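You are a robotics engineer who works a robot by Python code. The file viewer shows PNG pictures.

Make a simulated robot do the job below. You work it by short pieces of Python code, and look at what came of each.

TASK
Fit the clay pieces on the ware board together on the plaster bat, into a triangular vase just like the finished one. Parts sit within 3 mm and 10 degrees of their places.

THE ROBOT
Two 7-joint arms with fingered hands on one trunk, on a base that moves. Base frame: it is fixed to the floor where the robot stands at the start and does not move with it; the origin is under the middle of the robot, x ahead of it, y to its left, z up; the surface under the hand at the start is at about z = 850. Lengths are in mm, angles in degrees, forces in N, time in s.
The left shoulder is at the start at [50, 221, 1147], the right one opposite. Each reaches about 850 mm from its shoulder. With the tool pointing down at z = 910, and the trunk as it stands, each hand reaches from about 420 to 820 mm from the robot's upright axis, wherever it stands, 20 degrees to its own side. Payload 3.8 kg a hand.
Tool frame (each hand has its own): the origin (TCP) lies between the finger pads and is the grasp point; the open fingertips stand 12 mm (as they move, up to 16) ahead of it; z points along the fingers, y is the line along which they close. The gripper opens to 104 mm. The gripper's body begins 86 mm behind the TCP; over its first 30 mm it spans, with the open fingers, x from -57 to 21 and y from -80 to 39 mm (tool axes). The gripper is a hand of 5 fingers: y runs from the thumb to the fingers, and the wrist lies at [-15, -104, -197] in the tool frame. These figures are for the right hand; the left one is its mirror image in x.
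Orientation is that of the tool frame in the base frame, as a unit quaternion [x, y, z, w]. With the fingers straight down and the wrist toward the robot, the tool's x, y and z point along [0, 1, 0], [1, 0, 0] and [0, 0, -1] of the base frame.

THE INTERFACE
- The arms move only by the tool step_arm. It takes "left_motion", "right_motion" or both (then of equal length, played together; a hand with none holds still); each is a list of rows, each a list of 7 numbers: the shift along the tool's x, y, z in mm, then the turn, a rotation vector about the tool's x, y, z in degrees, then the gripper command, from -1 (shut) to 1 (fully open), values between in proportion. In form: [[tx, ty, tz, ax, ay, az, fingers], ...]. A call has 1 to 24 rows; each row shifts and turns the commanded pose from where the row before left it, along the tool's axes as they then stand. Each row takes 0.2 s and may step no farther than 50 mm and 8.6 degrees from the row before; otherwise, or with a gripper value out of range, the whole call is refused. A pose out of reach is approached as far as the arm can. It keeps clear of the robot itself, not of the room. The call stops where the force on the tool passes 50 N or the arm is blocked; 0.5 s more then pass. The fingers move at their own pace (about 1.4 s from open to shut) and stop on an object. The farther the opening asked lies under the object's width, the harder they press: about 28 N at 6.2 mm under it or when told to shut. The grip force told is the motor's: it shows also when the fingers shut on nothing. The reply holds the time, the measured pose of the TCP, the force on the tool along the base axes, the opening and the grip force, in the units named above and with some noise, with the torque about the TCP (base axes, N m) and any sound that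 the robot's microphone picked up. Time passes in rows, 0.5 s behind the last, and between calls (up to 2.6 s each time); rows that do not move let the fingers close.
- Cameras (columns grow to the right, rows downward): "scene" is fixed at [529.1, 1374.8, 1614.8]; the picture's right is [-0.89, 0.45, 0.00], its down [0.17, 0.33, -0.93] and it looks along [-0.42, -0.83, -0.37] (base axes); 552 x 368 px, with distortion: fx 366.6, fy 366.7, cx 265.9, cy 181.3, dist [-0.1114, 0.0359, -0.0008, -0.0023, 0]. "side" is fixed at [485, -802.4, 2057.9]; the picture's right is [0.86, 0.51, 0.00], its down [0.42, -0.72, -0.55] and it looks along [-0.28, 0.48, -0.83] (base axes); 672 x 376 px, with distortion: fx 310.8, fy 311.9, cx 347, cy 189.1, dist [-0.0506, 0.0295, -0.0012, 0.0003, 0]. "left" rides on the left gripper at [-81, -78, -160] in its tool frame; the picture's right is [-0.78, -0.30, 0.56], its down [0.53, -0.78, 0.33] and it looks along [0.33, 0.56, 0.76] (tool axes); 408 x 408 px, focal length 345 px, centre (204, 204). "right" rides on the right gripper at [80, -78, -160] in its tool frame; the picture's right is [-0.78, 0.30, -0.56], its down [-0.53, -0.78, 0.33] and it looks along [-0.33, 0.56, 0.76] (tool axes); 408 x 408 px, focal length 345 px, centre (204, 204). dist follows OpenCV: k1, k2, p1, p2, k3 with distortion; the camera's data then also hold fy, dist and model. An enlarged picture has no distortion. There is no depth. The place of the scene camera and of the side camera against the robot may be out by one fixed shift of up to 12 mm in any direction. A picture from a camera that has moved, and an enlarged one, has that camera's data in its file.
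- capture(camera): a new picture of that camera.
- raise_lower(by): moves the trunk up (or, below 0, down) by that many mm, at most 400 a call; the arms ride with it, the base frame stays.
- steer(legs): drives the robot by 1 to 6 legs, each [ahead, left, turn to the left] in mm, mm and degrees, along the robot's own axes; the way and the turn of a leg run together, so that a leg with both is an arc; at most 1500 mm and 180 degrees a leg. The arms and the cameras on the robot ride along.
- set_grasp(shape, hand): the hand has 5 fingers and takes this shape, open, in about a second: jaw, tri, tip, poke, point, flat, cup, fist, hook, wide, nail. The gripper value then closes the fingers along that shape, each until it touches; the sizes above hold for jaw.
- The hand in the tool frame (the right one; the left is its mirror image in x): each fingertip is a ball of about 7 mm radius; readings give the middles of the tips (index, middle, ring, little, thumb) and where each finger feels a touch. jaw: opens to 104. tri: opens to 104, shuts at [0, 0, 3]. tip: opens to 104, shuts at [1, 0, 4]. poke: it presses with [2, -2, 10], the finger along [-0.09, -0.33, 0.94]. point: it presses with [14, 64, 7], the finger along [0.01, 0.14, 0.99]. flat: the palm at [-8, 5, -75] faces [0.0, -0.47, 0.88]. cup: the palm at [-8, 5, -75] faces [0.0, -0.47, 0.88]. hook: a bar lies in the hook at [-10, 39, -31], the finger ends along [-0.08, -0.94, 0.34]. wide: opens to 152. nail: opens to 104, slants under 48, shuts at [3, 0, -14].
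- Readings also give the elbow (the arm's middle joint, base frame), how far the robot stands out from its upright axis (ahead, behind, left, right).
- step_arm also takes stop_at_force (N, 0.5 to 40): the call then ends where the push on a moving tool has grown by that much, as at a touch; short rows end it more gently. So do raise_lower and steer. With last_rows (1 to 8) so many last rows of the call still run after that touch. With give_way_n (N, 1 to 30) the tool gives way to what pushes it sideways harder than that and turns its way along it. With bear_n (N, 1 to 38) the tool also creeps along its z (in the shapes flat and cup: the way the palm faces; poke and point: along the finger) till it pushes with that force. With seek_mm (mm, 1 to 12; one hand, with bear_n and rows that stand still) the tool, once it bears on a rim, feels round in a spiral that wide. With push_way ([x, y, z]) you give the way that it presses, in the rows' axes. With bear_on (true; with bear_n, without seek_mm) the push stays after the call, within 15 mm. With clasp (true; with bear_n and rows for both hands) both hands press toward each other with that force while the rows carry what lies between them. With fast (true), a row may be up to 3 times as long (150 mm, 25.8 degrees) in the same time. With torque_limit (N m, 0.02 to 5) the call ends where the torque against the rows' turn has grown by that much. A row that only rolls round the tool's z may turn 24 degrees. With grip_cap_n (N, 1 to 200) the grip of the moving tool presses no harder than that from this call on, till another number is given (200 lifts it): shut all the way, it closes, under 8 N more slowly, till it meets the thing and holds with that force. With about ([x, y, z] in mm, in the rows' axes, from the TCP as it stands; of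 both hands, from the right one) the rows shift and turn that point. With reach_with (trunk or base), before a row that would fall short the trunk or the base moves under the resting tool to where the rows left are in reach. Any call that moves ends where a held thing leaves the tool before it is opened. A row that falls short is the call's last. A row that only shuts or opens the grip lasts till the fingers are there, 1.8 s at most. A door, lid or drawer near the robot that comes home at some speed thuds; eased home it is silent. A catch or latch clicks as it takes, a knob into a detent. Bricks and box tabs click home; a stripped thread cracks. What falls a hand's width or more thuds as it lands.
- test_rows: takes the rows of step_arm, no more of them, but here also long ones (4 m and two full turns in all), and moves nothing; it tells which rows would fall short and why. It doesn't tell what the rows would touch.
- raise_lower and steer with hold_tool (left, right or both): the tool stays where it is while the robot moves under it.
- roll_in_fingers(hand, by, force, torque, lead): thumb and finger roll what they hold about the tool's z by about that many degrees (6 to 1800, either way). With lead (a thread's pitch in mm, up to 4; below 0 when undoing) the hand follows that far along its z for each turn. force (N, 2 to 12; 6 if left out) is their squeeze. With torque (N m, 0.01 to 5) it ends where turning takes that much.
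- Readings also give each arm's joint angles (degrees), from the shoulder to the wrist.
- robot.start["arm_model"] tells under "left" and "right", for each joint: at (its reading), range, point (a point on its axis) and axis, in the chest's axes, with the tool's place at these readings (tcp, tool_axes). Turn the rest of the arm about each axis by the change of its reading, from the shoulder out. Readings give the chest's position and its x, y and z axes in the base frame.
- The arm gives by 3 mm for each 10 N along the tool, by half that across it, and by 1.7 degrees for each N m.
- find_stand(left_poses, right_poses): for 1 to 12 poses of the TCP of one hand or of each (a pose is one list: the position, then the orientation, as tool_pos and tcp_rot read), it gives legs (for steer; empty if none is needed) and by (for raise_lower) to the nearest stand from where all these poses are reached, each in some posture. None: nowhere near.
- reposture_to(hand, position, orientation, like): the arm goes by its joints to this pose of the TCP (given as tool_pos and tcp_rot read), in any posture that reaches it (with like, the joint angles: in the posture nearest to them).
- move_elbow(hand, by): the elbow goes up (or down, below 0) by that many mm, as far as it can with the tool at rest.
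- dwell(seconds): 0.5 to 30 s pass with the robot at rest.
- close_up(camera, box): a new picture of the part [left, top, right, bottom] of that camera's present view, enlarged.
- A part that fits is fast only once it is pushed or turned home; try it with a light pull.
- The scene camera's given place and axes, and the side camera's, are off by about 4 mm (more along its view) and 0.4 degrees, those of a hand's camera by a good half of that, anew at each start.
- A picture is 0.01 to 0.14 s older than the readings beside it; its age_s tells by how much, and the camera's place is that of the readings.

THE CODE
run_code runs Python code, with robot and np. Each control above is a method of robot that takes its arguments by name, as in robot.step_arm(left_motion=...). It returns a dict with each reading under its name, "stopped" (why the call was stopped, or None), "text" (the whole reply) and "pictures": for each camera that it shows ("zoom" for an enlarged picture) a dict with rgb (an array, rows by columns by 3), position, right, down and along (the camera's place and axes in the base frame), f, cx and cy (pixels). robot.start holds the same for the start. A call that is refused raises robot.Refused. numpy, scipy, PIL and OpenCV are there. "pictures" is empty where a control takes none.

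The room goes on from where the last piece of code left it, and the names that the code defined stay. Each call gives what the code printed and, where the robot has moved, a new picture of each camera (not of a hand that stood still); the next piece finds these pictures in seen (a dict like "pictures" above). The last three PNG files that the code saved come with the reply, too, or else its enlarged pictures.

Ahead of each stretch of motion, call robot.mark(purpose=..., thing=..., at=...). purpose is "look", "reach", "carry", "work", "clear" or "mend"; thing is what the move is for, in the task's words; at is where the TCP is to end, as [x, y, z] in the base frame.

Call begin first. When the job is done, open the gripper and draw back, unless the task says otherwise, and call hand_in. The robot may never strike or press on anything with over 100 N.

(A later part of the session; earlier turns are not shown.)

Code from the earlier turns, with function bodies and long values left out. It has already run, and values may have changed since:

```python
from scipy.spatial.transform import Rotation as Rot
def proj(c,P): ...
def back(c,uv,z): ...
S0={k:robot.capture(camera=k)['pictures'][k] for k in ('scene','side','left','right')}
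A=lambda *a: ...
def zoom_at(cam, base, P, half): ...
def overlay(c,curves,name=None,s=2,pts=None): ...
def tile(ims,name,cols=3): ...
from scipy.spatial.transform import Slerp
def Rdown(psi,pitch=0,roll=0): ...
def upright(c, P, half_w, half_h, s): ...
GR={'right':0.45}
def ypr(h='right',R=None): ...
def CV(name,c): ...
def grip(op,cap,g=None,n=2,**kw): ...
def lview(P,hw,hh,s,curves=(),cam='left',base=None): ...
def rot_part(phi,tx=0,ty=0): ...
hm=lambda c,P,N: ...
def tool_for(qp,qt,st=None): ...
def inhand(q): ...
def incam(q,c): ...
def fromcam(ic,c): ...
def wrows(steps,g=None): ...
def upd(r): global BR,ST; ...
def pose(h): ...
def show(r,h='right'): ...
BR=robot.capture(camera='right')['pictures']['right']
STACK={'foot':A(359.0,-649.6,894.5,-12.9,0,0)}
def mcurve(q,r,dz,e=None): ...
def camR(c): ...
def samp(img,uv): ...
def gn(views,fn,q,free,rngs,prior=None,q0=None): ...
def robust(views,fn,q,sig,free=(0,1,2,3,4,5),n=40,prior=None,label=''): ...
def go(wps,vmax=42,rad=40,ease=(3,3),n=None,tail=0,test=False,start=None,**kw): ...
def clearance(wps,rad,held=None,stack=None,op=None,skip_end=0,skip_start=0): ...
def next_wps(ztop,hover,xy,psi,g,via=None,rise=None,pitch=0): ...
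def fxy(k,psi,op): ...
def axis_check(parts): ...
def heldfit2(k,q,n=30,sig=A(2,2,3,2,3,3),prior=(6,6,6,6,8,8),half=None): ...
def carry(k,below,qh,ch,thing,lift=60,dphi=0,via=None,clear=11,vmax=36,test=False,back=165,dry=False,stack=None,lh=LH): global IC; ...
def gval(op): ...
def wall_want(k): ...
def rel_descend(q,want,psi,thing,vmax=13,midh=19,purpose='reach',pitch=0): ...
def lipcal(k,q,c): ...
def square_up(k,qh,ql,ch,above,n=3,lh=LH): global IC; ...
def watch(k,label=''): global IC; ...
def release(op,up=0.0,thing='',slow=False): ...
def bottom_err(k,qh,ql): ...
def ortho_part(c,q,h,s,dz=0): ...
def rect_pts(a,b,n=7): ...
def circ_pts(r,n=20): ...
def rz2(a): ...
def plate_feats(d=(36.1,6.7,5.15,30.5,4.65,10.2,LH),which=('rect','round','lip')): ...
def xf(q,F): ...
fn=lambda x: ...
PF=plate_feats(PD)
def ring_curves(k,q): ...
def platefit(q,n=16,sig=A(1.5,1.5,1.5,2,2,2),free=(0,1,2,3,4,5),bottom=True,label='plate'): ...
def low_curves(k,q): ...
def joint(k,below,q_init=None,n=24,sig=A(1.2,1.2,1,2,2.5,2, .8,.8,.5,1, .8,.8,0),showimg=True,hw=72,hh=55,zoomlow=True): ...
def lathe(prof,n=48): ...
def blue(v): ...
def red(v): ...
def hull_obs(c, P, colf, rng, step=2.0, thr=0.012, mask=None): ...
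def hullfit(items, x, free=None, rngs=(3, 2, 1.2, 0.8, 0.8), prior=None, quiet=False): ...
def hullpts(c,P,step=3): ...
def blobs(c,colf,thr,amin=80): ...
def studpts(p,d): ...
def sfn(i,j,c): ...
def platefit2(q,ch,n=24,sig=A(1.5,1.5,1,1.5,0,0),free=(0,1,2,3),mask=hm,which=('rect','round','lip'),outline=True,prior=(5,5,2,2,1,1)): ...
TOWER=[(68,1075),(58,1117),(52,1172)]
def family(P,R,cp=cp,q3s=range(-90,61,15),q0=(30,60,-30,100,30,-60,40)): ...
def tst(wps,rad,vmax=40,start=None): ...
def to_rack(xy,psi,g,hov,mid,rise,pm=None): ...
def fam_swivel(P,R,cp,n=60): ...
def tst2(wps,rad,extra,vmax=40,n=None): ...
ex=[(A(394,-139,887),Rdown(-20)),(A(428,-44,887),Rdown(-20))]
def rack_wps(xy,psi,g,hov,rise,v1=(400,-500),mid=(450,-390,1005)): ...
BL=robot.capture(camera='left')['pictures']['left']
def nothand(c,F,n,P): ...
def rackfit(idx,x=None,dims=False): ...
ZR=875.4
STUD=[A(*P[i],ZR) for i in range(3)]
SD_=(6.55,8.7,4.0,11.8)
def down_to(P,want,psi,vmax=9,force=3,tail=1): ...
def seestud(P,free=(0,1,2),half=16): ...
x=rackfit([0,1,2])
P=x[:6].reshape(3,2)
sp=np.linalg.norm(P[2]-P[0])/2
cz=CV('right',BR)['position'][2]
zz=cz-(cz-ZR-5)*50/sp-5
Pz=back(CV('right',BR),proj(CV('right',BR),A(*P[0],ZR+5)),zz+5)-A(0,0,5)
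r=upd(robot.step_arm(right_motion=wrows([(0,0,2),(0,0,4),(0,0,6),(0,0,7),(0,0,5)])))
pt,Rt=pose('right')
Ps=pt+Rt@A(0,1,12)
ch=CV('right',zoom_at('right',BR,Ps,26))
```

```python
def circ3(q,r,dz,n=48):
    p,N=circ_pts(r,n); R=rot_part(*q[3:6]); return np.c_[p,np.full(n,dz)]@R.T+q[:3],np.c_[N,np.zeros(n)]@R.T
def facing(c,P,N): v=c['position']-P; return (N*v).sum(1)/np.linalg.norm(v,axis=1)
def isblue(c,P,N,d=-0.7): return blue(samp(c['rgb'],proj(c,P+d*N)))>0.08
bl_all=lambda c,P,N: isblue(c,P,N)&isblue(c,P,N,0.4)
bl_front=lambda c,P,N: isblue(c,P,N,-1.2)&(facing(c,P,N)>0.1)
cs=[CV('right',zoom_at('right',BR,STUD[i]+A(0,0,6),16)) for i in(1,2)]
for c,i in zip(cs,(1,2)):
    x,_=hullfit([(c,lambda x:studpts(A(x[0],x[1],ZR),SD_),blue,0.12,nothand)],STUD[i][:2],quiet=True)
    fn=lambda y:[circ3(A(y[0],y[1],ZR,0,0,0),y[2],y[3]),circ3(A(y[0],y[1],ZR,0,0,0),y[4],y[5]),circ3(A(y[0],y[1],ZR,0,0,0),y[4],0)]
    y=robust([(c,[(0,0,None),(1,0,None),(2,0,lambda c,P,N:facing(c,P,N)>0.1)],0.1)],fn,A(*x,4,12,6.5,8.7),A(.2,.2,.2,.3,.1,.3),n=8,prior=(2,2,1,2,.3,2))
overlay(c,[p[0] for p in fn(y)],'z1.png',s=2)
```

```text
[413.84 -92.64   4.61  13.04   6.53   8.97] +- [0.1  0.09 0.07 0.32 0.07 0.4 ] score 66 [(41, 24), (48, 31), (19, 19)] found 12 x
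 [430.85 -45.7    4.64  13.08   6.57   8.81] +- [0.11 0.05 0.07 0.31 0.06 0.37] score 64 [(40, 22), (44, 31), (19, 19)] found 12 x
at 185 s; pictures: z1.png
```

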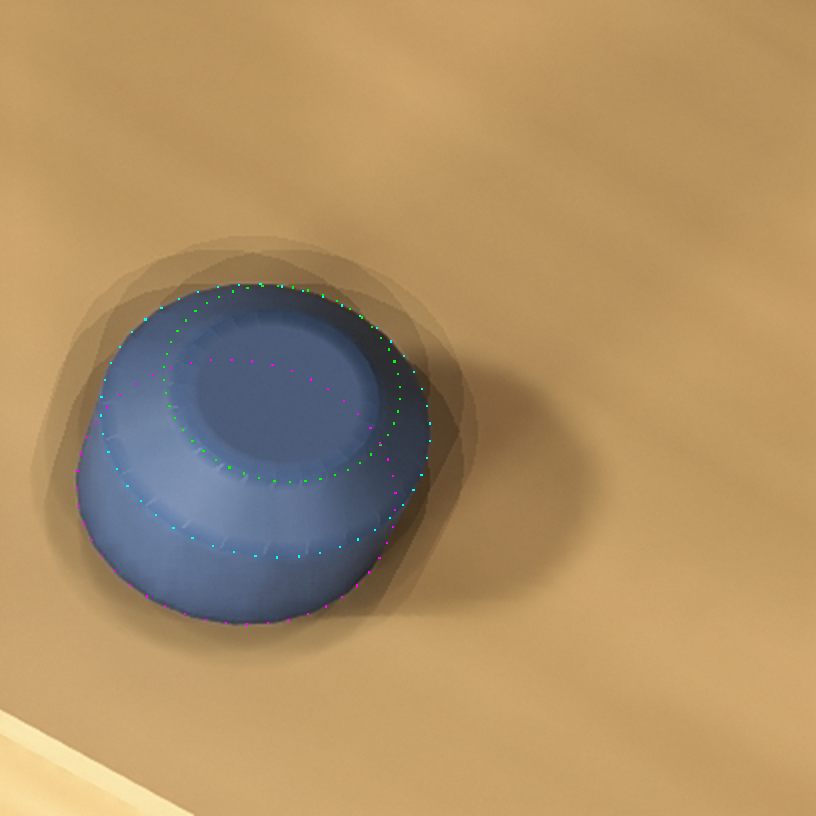

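```python
for c,i in zip(cs,(1,2)):
    x,_=hullfit([(c,lambda x:studpts(A(x[0],x[1],ZR),SD_),blue,0.12,nothand)],STUD[i][:2],quiet=True)
    fn=lambda y:[circ3(A(y[0],y[1],ZR,0,0,0),y[2],y[3]),circ3(A(y[0],y[1],ZR,0,0,0),y[4],y[5]),circ3(A(y[0],y[1],ZR,0,0,0),y[4],0)]
    y=gn([(c,[(0,0,None),(1,0,None),(2,0,lambda c,P,N:facing(c,P,N)>0.1)],0.1)],fn,A(*x,3.9,12,6.5,8.8),range(6),(.5,.4,.3,.3),(2,2,1,2,.3,2)); print(y)
overlay(c,[p[0] for p in fn(y[0])],'z2.png',s=2)
def studcurves(q,rp=3.1,lp=7.8): return [circ3(q,3.95,12.0),circ3(q,6.53,8.85),circ3(q,6.53,0),circ3(q,rp,-lp,32)]
def heldstud(ch,q,n=24,sig=A(.7,.7,.5,0,3,3),prior=(3,3,0.7,1,8,8),peg=True):
    sp=[(0,0,lambda c,P,N:isblue(c,P,N)),(1,0,lambda c,P,N:isblue(c,P,N)),(2,0,bl_front)]+([(3,0,lambda c,P,N:isblue(c,P,N)&(facing(c,P,N)>0.25))] if peg else [])
    return robust([(ch,sp,0.1)],studcurves,q,sig,free=(0,1,2,4,5),n=n,prior=prior,label='stud')
pt,Rt=pose('right'); ch=CV('right',zoom_at('right',BR,Ps,14))
qs=heldstud(ch,np.r_[pt+Rt@A(0.5,1,12.3),0,0,0],peg=False); print(inhand(qs)[0])
zs=CV('scene',zoom_at('scene',S0['scene'],Ps,25))
tile([overlay(ch,[p[0] for p in studcurves(qs)],s=2),overlay(upright(zs,qs[:3],17,17,24),[p[0] for p in studcurves(qs)],s=1)],'z1.png')
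```

```text
(array([413.83, -92.62,   4.13,  11.67,   6.52,   9.06]), np.float64(81.47928317567282), [(43, 41), (45, 31), (19, 19)], array([0.08, 0.08, 0.05, 0.26, 0.06, 0.34]))
(array([430.85, -45.69,   4.12,  11.42,   6.56,   8.82]), np.float64(75.12147429294012), [(42, 33), (40, 33), (19, 19)], array([0.09, 0.04, 0.05, 0.26, 0.05, 0.31]))
stud [ 396.99 -139.36  898.28    0.      0.77    1.88] +- [0.28 0.38 0.61 0.73 0.97] score 58 [(48, 35), (27, 19), (13, 12)] found 36 x
[ 1.19  1.15 12.16]
at 185 s; pictures: z2.png, z1.png
```

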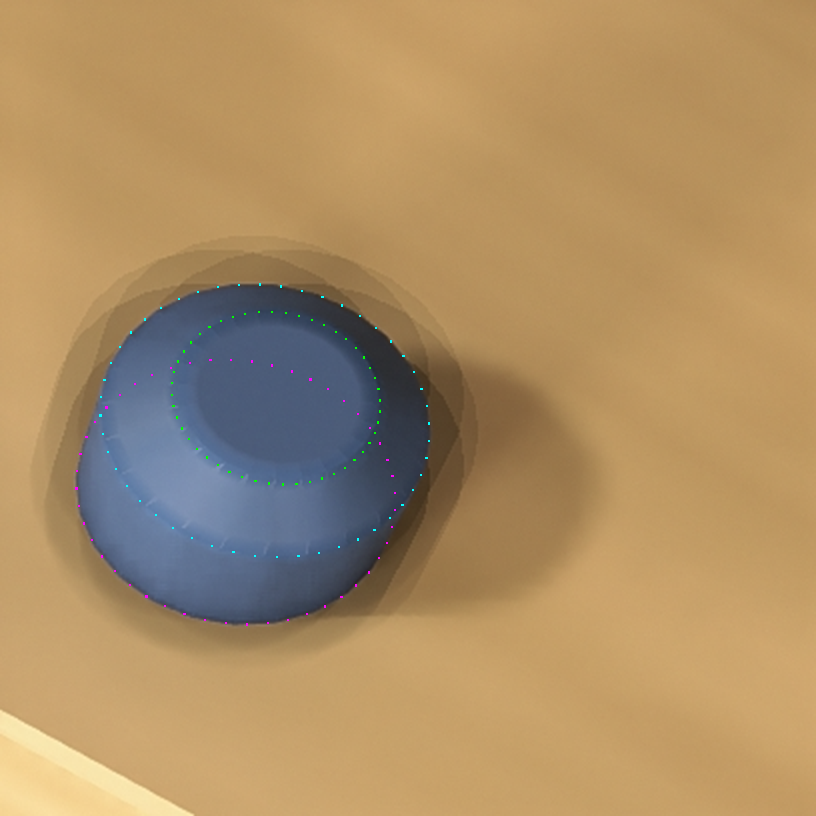

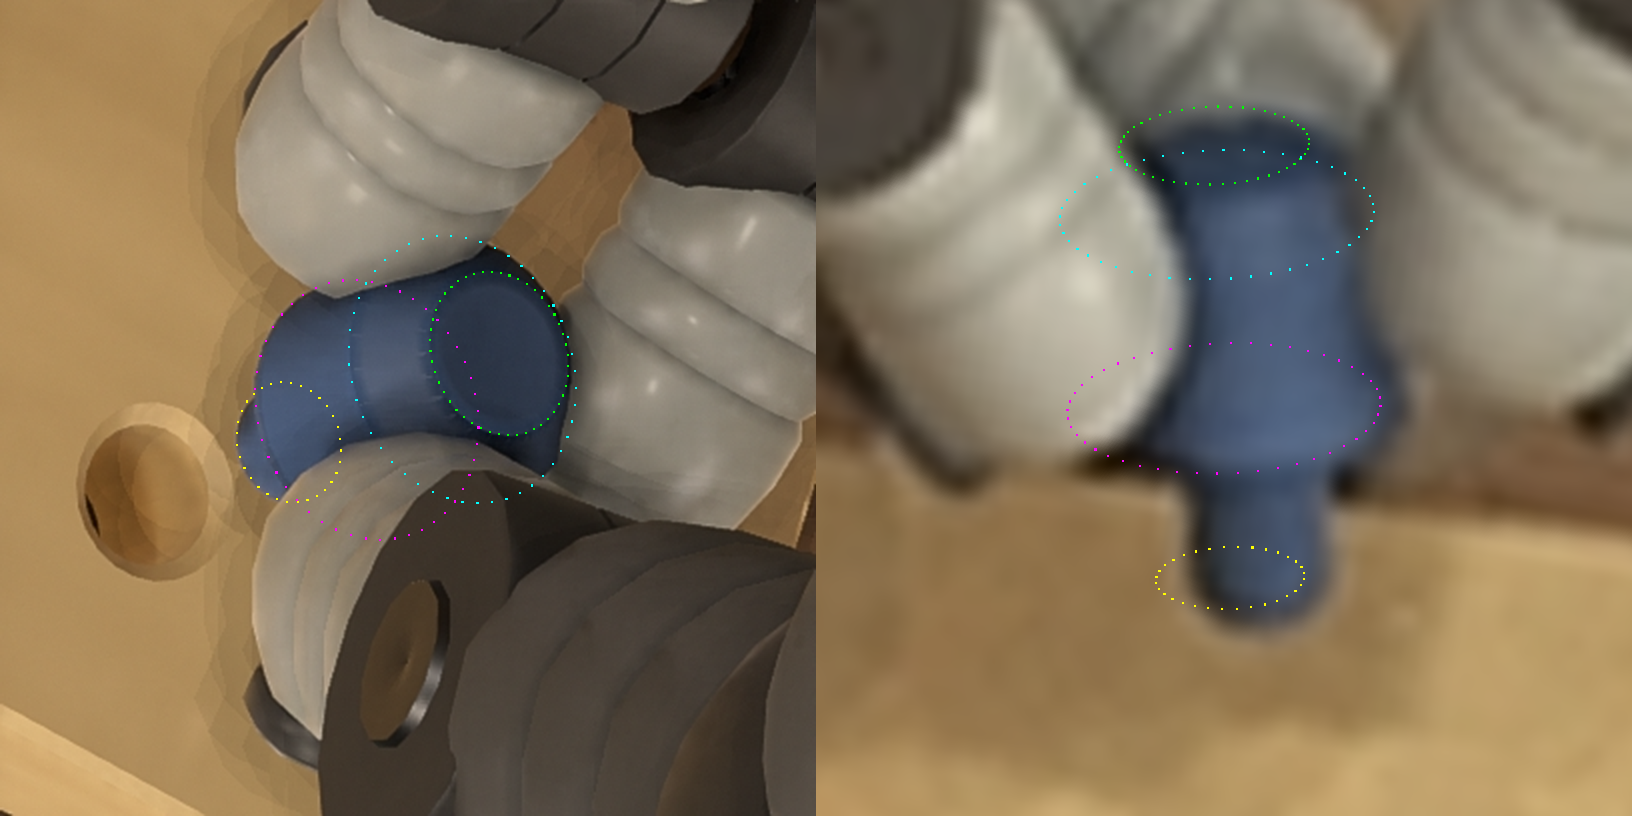

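```python
def studcurves(q,rp=3.05,lp=7.8): return [circ3(q,4.12,11.6),circ3(q,6.53,8.9),circ3(q,6.53,0),circ3(q,rp,-lp,32)]
qs=heldstud(ch,qs); IC=incam(qs,ch); print(inhand(qs)[0])
def hole(qp,a,r=30.38): return qp[:3]+rot_part(*qp[3:6])@A(r*np.cos(np.radians(a)),r*np.sin(np.radians(a)),0)
def stack_wps(p,R,lift=45,mid=(450,-385,1030),v1=(405,-500),up=22):
    pt,Rt=pose('right'); g=GR['right']; sl=Slerp([0,1],Rot.from_matrix([Rt,R]))
    return [(pt+A(0,0,lift),Rt,g),(A(*mid),sl(0.35).as_matrix(),g),(A(*v1,p[2]+up+2),sl(0.8).as_matrix(),g),(p+A(0,0,up),R,g),(p,R,g)],[25,100,50,22]
H=hole(STACK['plate'],60); print(H)
p,R=tool_for(qs,np.r_[H+A(0,0,14.5),0,0,0]); print(p,ypr(R=R))
wps,rad=stack_wps(p,R)
print(clearance(wps,rad,stack=TOWER,op=10))
for exx in ([(p-A(0,0,15),R)],[(A(328,-647,1176),Rdown(-100))],[(A(328,-647,1176),Rdown(20))],[(A(358,-652,1260),Rdown(-20))]): print(tst2(wps,rad,exx,40)[:2])
```

```text
stud [ 396.97 -139.38  898.26    0.      1.53    3.1 ] +- [0.21 0.36 0.62 0.58 0.59] score 52 [(48, 31), (27, 17), (12, 11), (10, 10)] found 36 x
[ 1.16  1.14 12.18]
[ 377.03 -629.1  1164.6 ]
[ 374.84 -629.51 1191.18] [-19.71  -3.7   -0.15]
{'shelf': 144, 'post': 121, 'rail': 121, 'model': 143, 'stack': 23}
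(19, 'every row is in reach')
(19, 'every row is in reach')
(19, 'every row is in reach')
(19, 'every row is in reach')
at 185 s; pictures: scene, side
```

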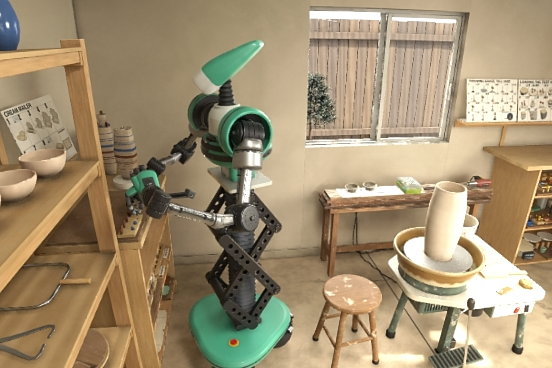

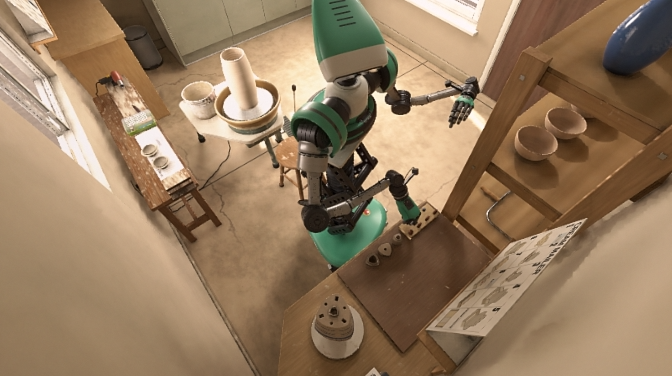

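```python
def tool_over(qs,Pt,psi,dz=-5):
    # tool pose (level, yaw psi) that puts the held part's point dz below its base on the vertical through Pt, base at Pt's height
    ih=inhand(qs); R=Rdown(psi); a=ih[0]+ih[1]@A(0,0,dz); return Pt+A(0,0,dz)-R@a,R
p,R=tool_over(qs,H+A(0,0,15),-20); wps,rad=stack_wps(p,R)
robot.mark(purpose='carry',thing='blue stud',at=(p-A(0,0,15)).tolist())
r=go(wps,vmax=38,rad=rad,tail=2,test=True)
def look_stud(a,show=True):
    global IC
    q=fromcam(IC,CV('right',BR)); c1=CV('right',zoom_at('right',BR,q[:3],14)); q=heldstud(c1,q,n=12,sig=A(.4,.4,.3,0,2,2))
    c2=CV('right',zoom_at('right',BR,mcurve(STACK['plate'],42,0)[0],4)); qp=platefit2(STACK['plate'],c2,outline=False,mask=lambda c,P,N:hm(c,P,N),sig=A(2,2,1.5,1,0,0),n=30)
    Hh=hole(qp,a); tip=q[:3]+rot_part(*q[3:6])@A(0,0,-8); print('hole',Hh,'peg tip - hole',tip-Hh,'base - hole',q[:3]-Hh)
    zl=CV('left',zoom_at('left',BL,STACK['plate'][:3]+A(0,0,8),55))
    if show:
        tile([overlay(c2,[xf(qp,PF)[0]],s=2),overlay(c1,[p[0] for p in studcurves(q)]+[circ3(np.r_[Hh,0,0,0],4.66,0)[0]],s=2)],'z1.png')
        overlay(upright(zl,STACK['plate'][:3]+A(0,0,8),56,26,13),[p[0] for p in studcurves(q)]+[mcurve(qp,45.5,0)[0]],'z2.png',s=1)
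    return q,qp,c1,zl
qs,qp,c1,zl=look_stud(60)
```

```text
t 190.0 stop None tcp [ 374.3 -630.  1192.1] read [373.6, -629.0, 1192.0] ypr [-20.07   0.34  -0.25] F [-0.36, -0.18, -0.21] w 2.8 gf 9.3
  tips [[8.9, 8.9, 4.0], [-8.8, 5.8, 4.5], [-24.5, -3.9, -65.2], [-37.7, -4.9, -71.0], [0.3, -10.7, 2.9]] q [41.9, 116.0, -43.2, 92.0, 106.0, -53.0, 5.7]
  > right_touch: [[6.7, 5.2, 4.0], [-4.2, 4.1, 3.4], -, -, [2.9, -5.0, 3.0]]
stud [ 375.57 -629.36 1180.09   -0.37    0.08    3.76] +- [0.21 0.37 0.64 0.54 0.68] score 44 [(48, 25), (17, 11), (12, 9), (9, 9)] found 18 x
plate [ 357.57 -652.72 1165.25  -10.32    0.      0.  ] +- [0.06 0.22 0.35 0.11] score 60 [(107, 68)] found 24 x
hole [ 377.23 -629.56 1165.25] peg tip - hole [-2.19  0.21  6.86] base - hole [-1.67  0.2  14.84]
at 190 s; pictures: scene, right, side, z1.png, z2.png
```

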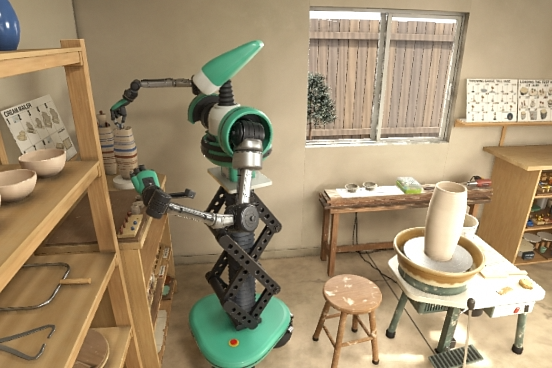

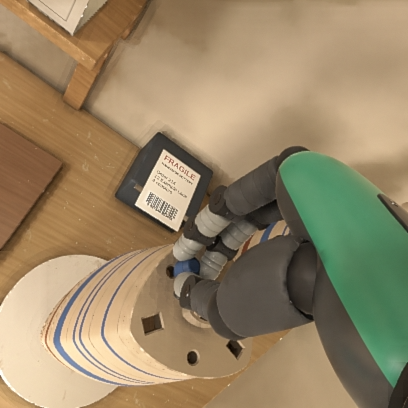

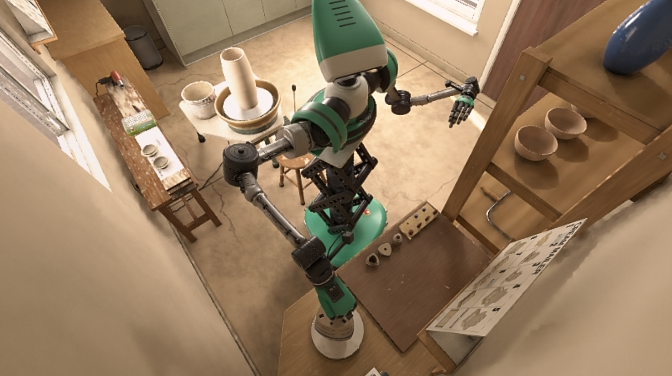

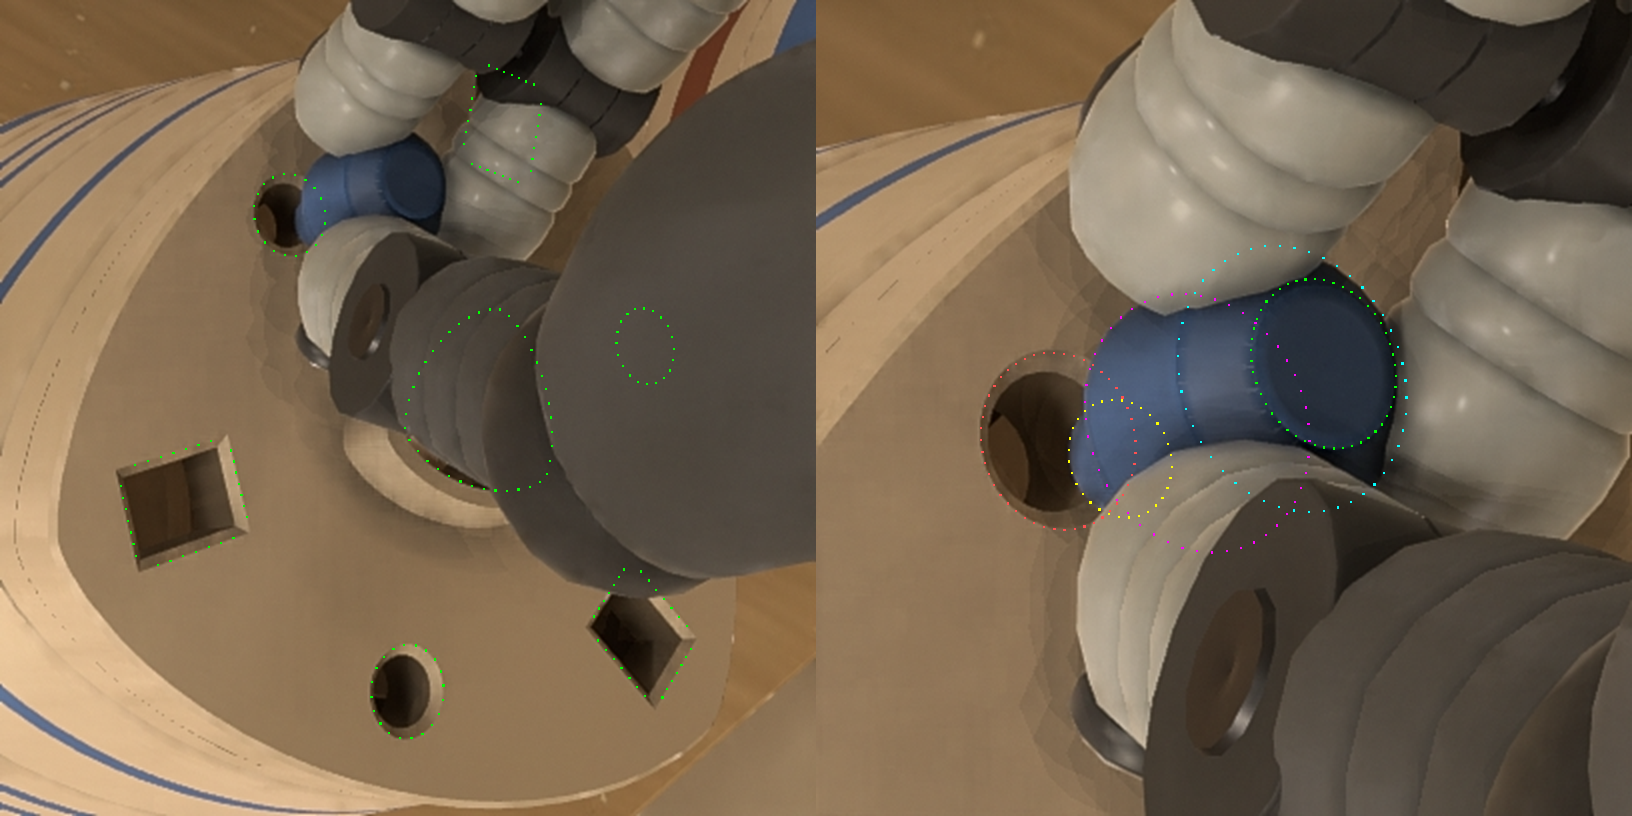

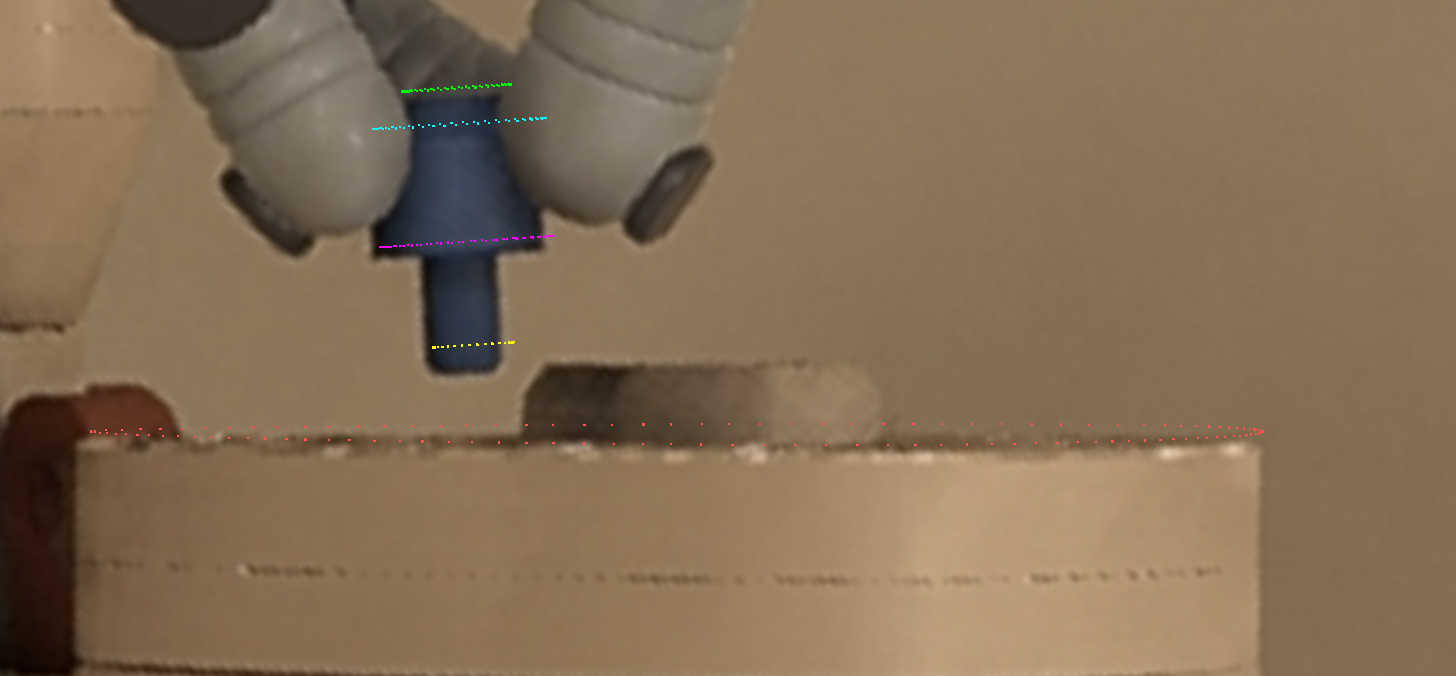

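```python
def insert(d,gap,free,force=2.5,leave=0.2):
    # d: sideways correction; gap: height of the base over the seat; free: drop before the peg enters
    f=max(free-1.2,0.5); rest=gap-leave-f
    st=[(d[0]*0.6,d[1]*0.6,-f*0.3),(d[0]*0.4,d[1]*0.4,-f*0.4),(0,0,-f*0.3)]+[(0,0,-rest*k) for k in(0.12,0.16,0.2,0.22,0.18,0.12)]+[(0,0,0)]
    r=upd(robot.step_arm(right_motion=wrows(st),stop_at_force=force)); show(r); return r
r=insert((2.0,-0.2),14.8,5.6)
qs,qp,c1,zl=look_stud(60)
```

```text
t 192.2 stop None tcp [ 377.4 -630.2 1178.1] read [376.9, -629.7, 1177.5] ypr [-20.11   0.29  -0.21] F [0.1, 0.2, 1.1] w 2.8 gf 9.0
  tips [[8.9, 8.9, 4.0], [-8.8, 5.8, 4.5], [-24.5, -3.9, -65.2], [-37.7, -4.9, -71.0], [0.3, -10.7, 2.9]] q [41.7, 115.4, -44.7, 92.2, 105.3, -51.2, 6.0]
  > right_touch: [[6.4, 6.0, 4.0], [-3.6, 4.1, 3.8], -, -, [2.5, -5.6, 2.9]]
stud [ 378.57 -629.24 1166.11   -0.41    2.22    4.58] +- [0.33 0.39 0.64 0.86 1.31] score 41 [(48, 30), (17, 7), (12, 12), (0, 0)] found 17 x
plate [ 358.32 -652.32 1164.66  -10.34    0.      0.  ] +- [0.06 0.24 0.36 0.12] score 56 [(93, 63)] found 7 x
hole [ 377.99 -629.16 1164.66] peg tip - hole [-0.06  0.23 -6.53] base - hole [ 0.58 -0.08  1.44]
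at 192 s; pictures: scene, right, side, z1.png, z2.png
```

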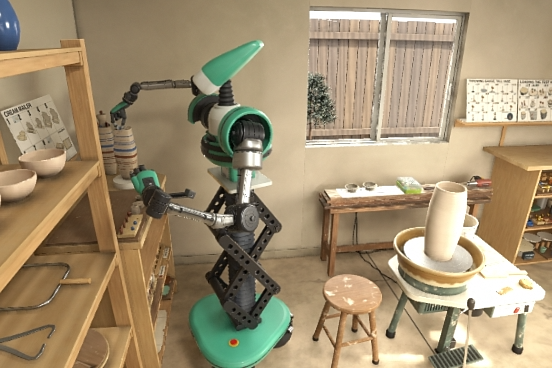

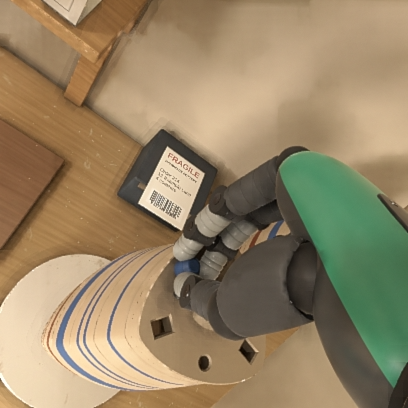

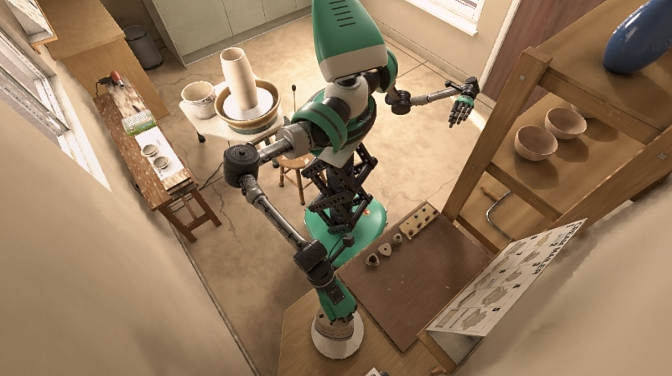

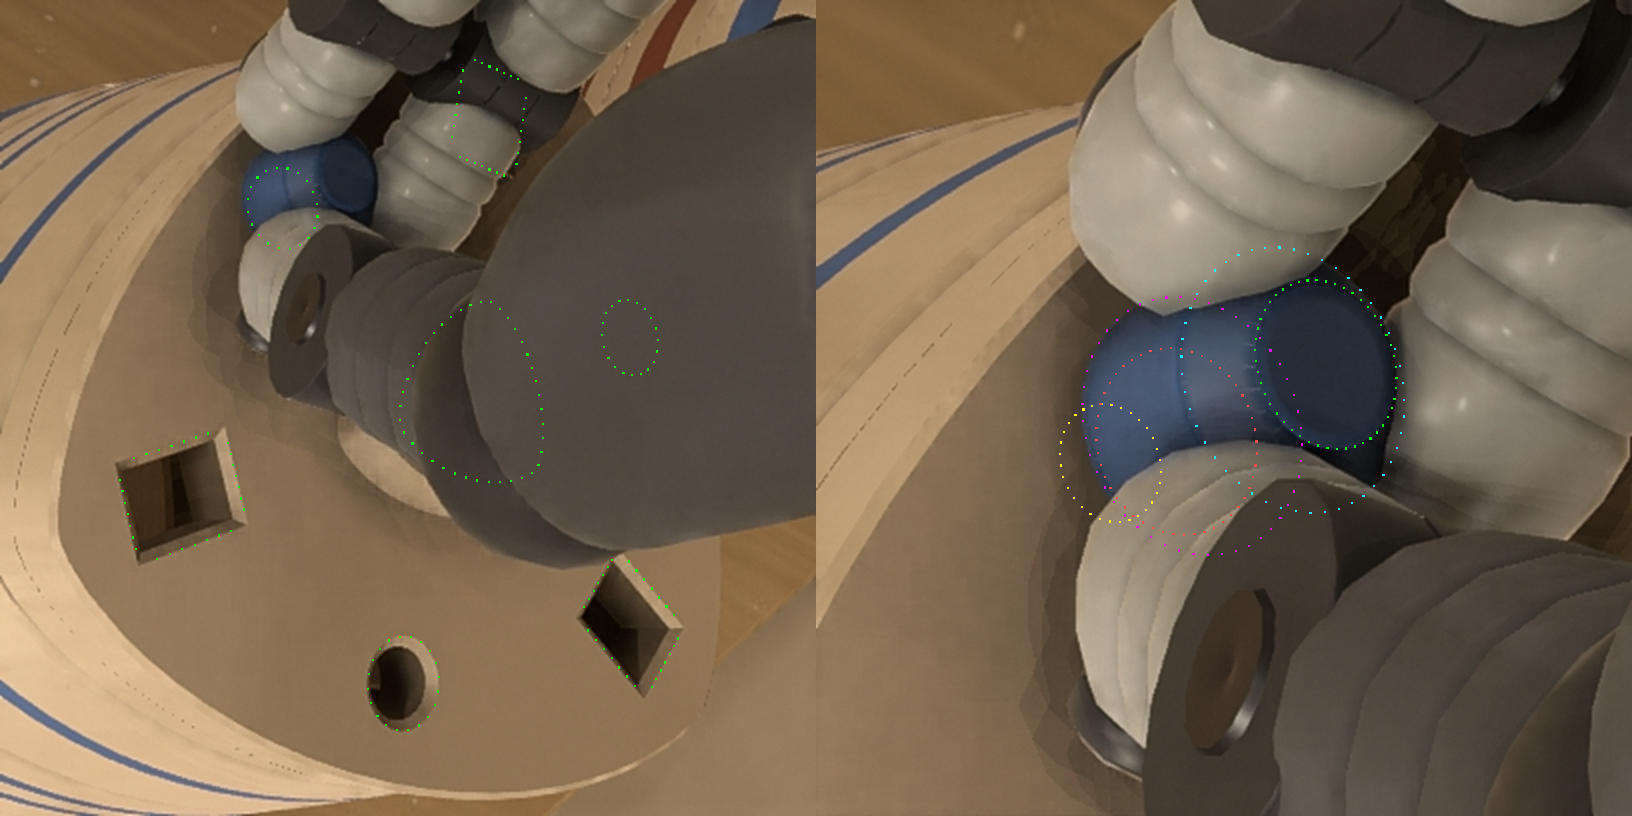

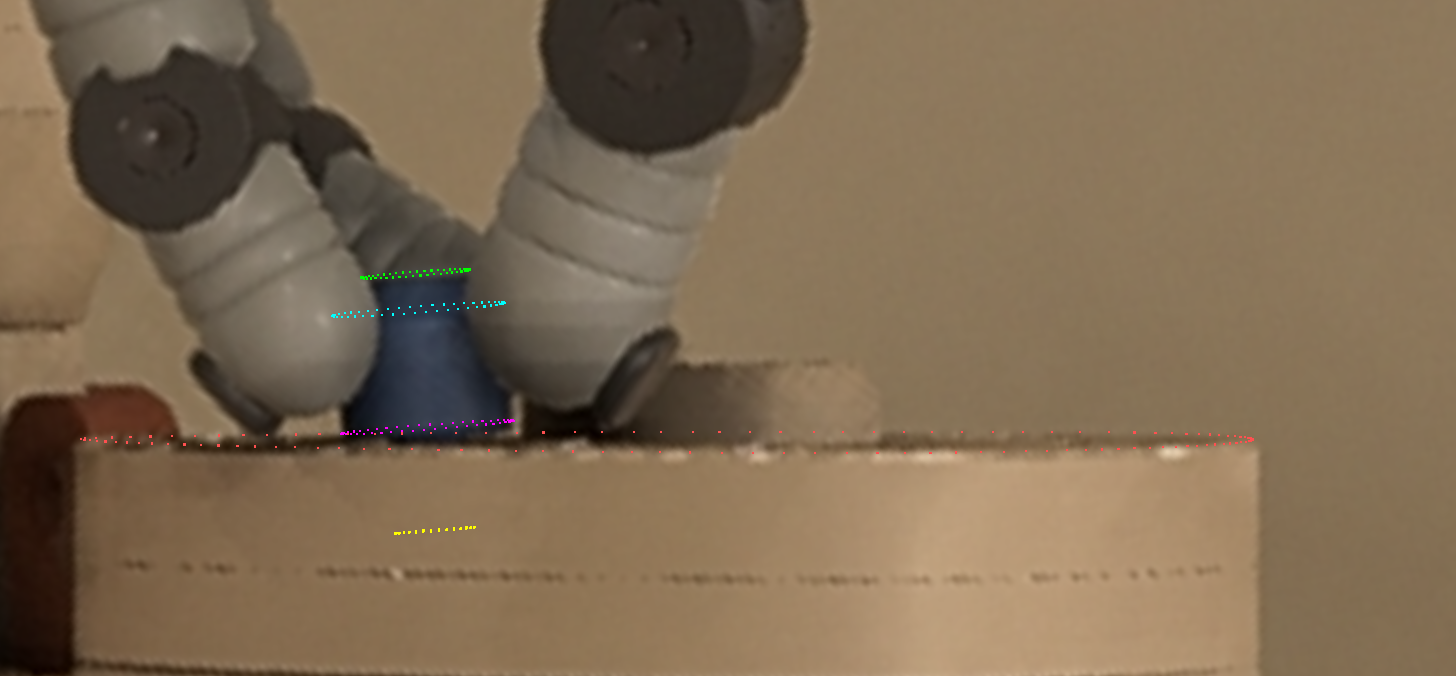

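```python
STACK['plate']=A(357.8,-652.4,1164.7,-10.4,0,0)
r=release(20,0,'blue stud')
TOWER=[(68,1075),(58,1117),(52,1177)]
wps,rad=rack_wps(STUD[1][:2],-20,gval(21),ZR+30,1208,v1=(405,-490))
print(tst2(wps,rad,ex,41)[:2],clearance(wps,rad,stack=TOWER,op=22))
lview(STACK['plate'][:3]+A(0,0,8),56,26,13).save('z2.png')
```

```text
t 193.7 stop None tcp [ 377.6 -630.3 1178. ] read [377.0, -629.9, 1177.4] ypr [-20.11   0.29  -0.21] F [-0.06, 0.23, 0.15] w 21.3 gf 0.1
  tips [[9.4, 17.2, 3.4], [-9.3, 17.8, 3.4], [-25.4, -7.1, -57.8], [-35.9, -7.5, -62.9], [-0.3, -17.5, 3.4]] q [41.7, 115.4, -44.7, 92.2, 105.3, -51.1, 6.0]
(20, 'every row is in reach') {'shelf': 141, 'post': 93, 'rail': 93, 'model': 134, 'stack': 17}
at 194 s; pictures: scene, right, side, z2.png
```

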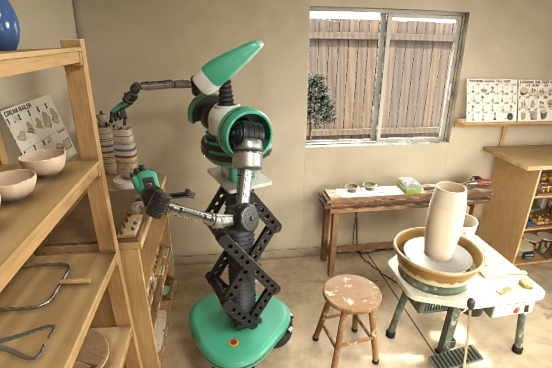

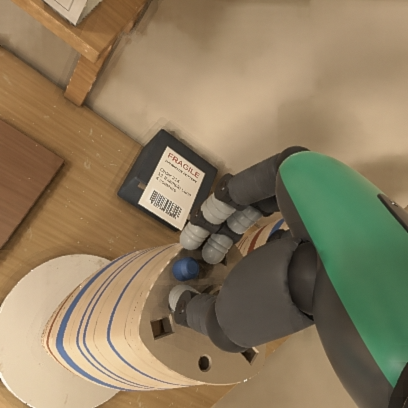

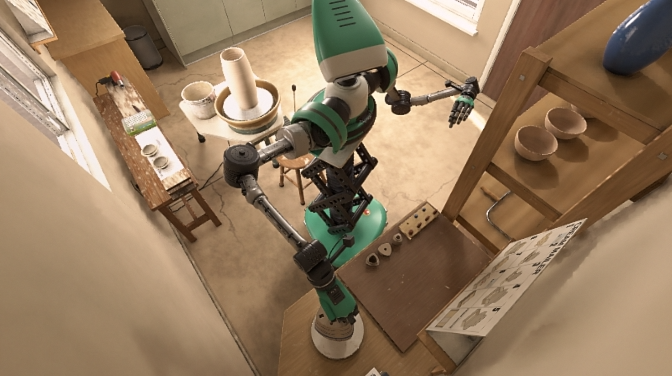

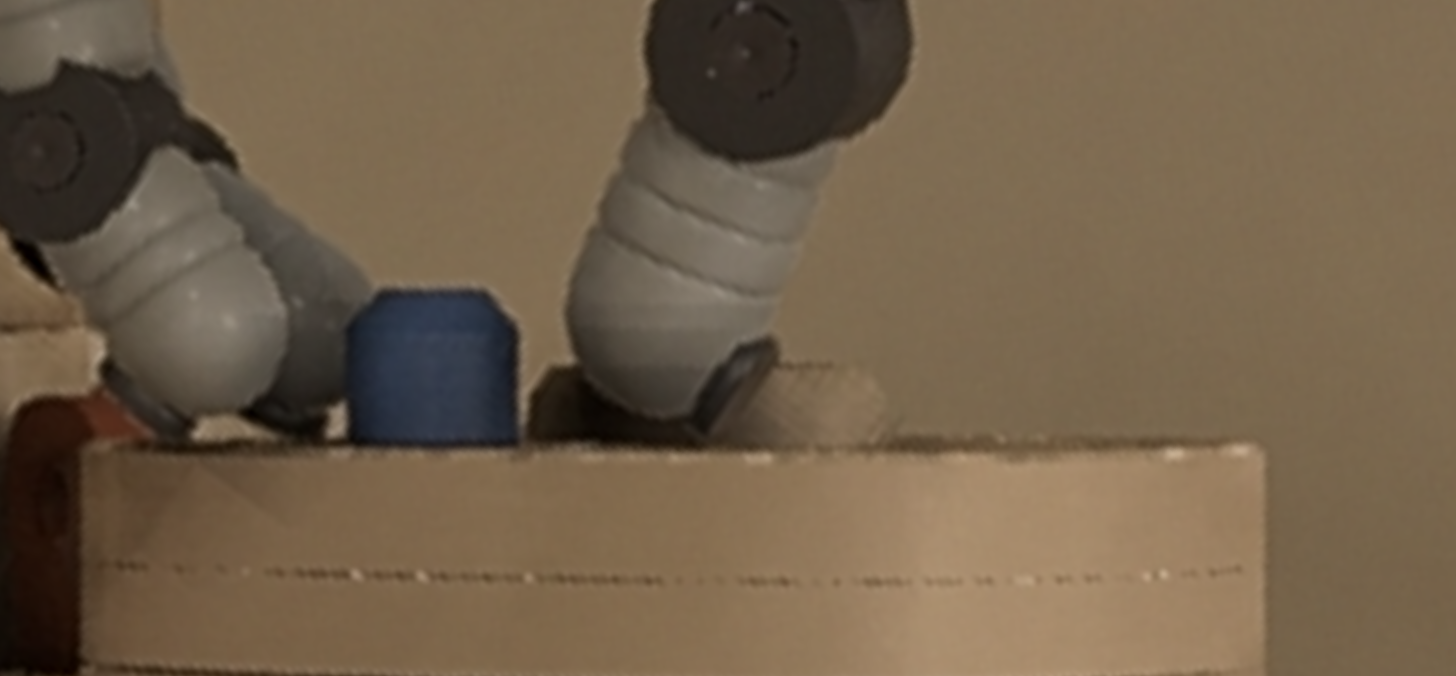

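```python
robot.mark(purpose='reach',thing='blue stud',at=(STUD[1]+A(0,0,12)).tolist())
r=go(wps,vmax=41,rad=rad,tail=2)
def studrack(idx,z0=None):
    # places of the studs left in the rack; height from their 50 mm spacing, or as given
    x=rackfit(idx); P=x[:2*len(idx)].reshape(-1,2); c=CV('right',BR); cz=c['position'][2]
    zz=ZR if len(idx)<2 else cz-(cz-ZR-5)*50*(len(idx)-1)/np.linalg.norm(P[-1]-P[0])-5
    if z0 is not None: zz=z0
    Pz=back(c,proj(c,A(*P[0],ZR+5)),zz+5)-A(0,0,5); print('stud',Pz,'in tool',(Pz-pose('right')[0])@pose('right')[1]); return Pz
Pz=studrack([1,2])
```

```text
t 198.5 stop None tcp [411.8 -93.6 905.3] read [412.8, -93.5, 906.6] ypr [-20.25   0.18   0.06] F [-0.32, -0.04, -0.12] w 21.2 gf 0.0
  tips [[7.7, 17.7, 3.9], [-9.3, 17.8, 3.4], [-25.5, -7.2, -55.6], [-36.1, -8.8, -62.4], [-0.3, -17.5, 3.4]] q [25.5, 30.7, -54.8, 117.3, 1.5, -95.8, 75.8]
fit [411.7  -93.38 428.7  -46.43 875.4    6.55   8.7    4.    11.8 ] +- [0.05 0.05 0.04 0.04] [(197, 195), (247, 247)]
stud [411.76 -93.52 875.15] in tool [ 0.03  0.   30.13]
at 199 s; pictures: scene, right, side, z1.png
```

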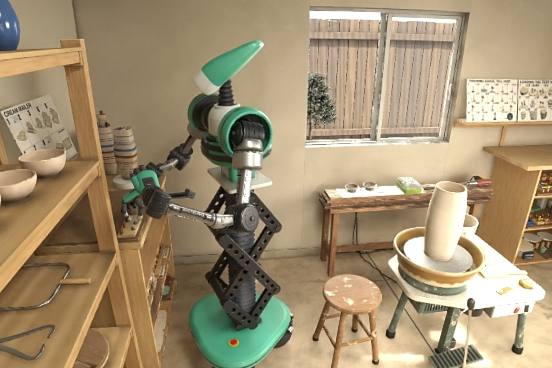

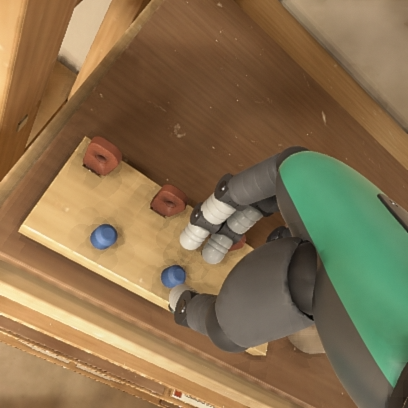

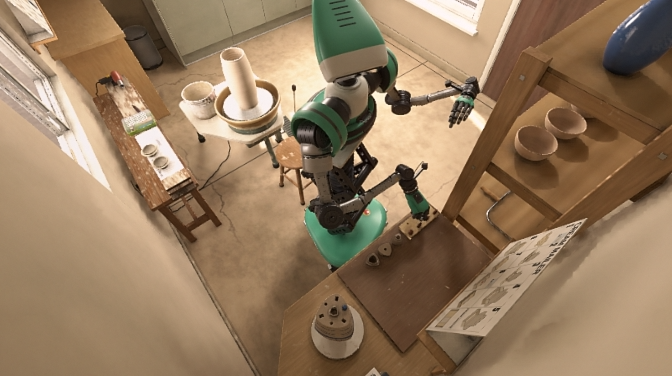

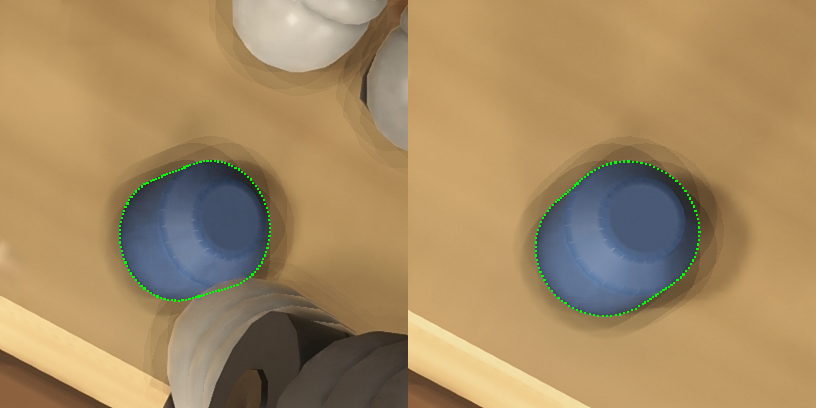

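```python
r=down_to(Pz,(0,1.0,11.5),-20)
Pz=studrack([1,2]); a=(Pz-pose('right')[0])@pose('right')[1]
if abs(a[0])<1.3 and abs(a[1]-1)<1.8 and a[2]<12.6:
    r=grip(0,9,g=-1,n=1)
    pt,Rt=pose('right'); ch=CV('right',zoom_at('right',BR,Pz+A(0,0,4),14))
    qs=heldstud(ch,np.r_[pt+Rt@A(0.7,1,12.2),0,0,0],peg=False); print(inhand(qs)[0]); overlay(ch,[p[0] for p in studcurves(qs)],'z1.png',s=2)
```

```text
t 199.7 stop None tcp [411.3 -91.4 886.9] read [411.5, -90.5, 886.7] ypr [-19.64  -0.33   0.09] F [0.7, 0.5, 0.2] w 21.2 gf 0.0
  tips [[7.7, 17.7, 3.9], [-9.3, 17.8, 3.4], [-25.5, -7.2, -55.6], [-36.1, -8.8, -62.4], [-0.3, -17.5, 3.4]] q [24.3, 30.8, -56.0, 115.4, -0.4, -92.9, 76.6]
fit [411.62 -91.25 428.5  -44.41 875.4    6.55   8.7    4.    11.8 ] +- [0.04 0.05 0.04 0.04] [(245, 245), (265, 265)]
stud [411.82 -91.69 874.69] in tool [-0.09  0.54 12.24]
t 201.2 stop None tcp [411.2 -91.4 887.1] read [411.4, -90.4, 886.9] ypr [-19.65  -0.33   0.1 ] F [0.25, 0.13, 0.47] w 4.4 gf 9.0
  tips [[9.0, 8.9, 3.7], [-7.8, 7.9, 4.0], [-24.6, -7.2, -60.6], [-35.8, -7.8, -65.7], [-0.8, -11.0, 2.8]] q [24.3, 30.8, -56.0, 115.4, -0.4, -92.9, 76.6]
  > right_touch: [[5.8, 5.2, 3.8], [-5.8, 5.3, 4.1], -, -, [0.9, -5.3, 3.2]]
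stud [412.42 -91.72 875.05   0.     3.2    2.97] +- [0.28 0.39 0.61 0.74 1.02] score 58 [(48, 33), (27, 24), (11, 11)] found 36 x
[ 0.08  1.22 12.07]
at 201 s; pictures: scene, right, side, z1.png
```

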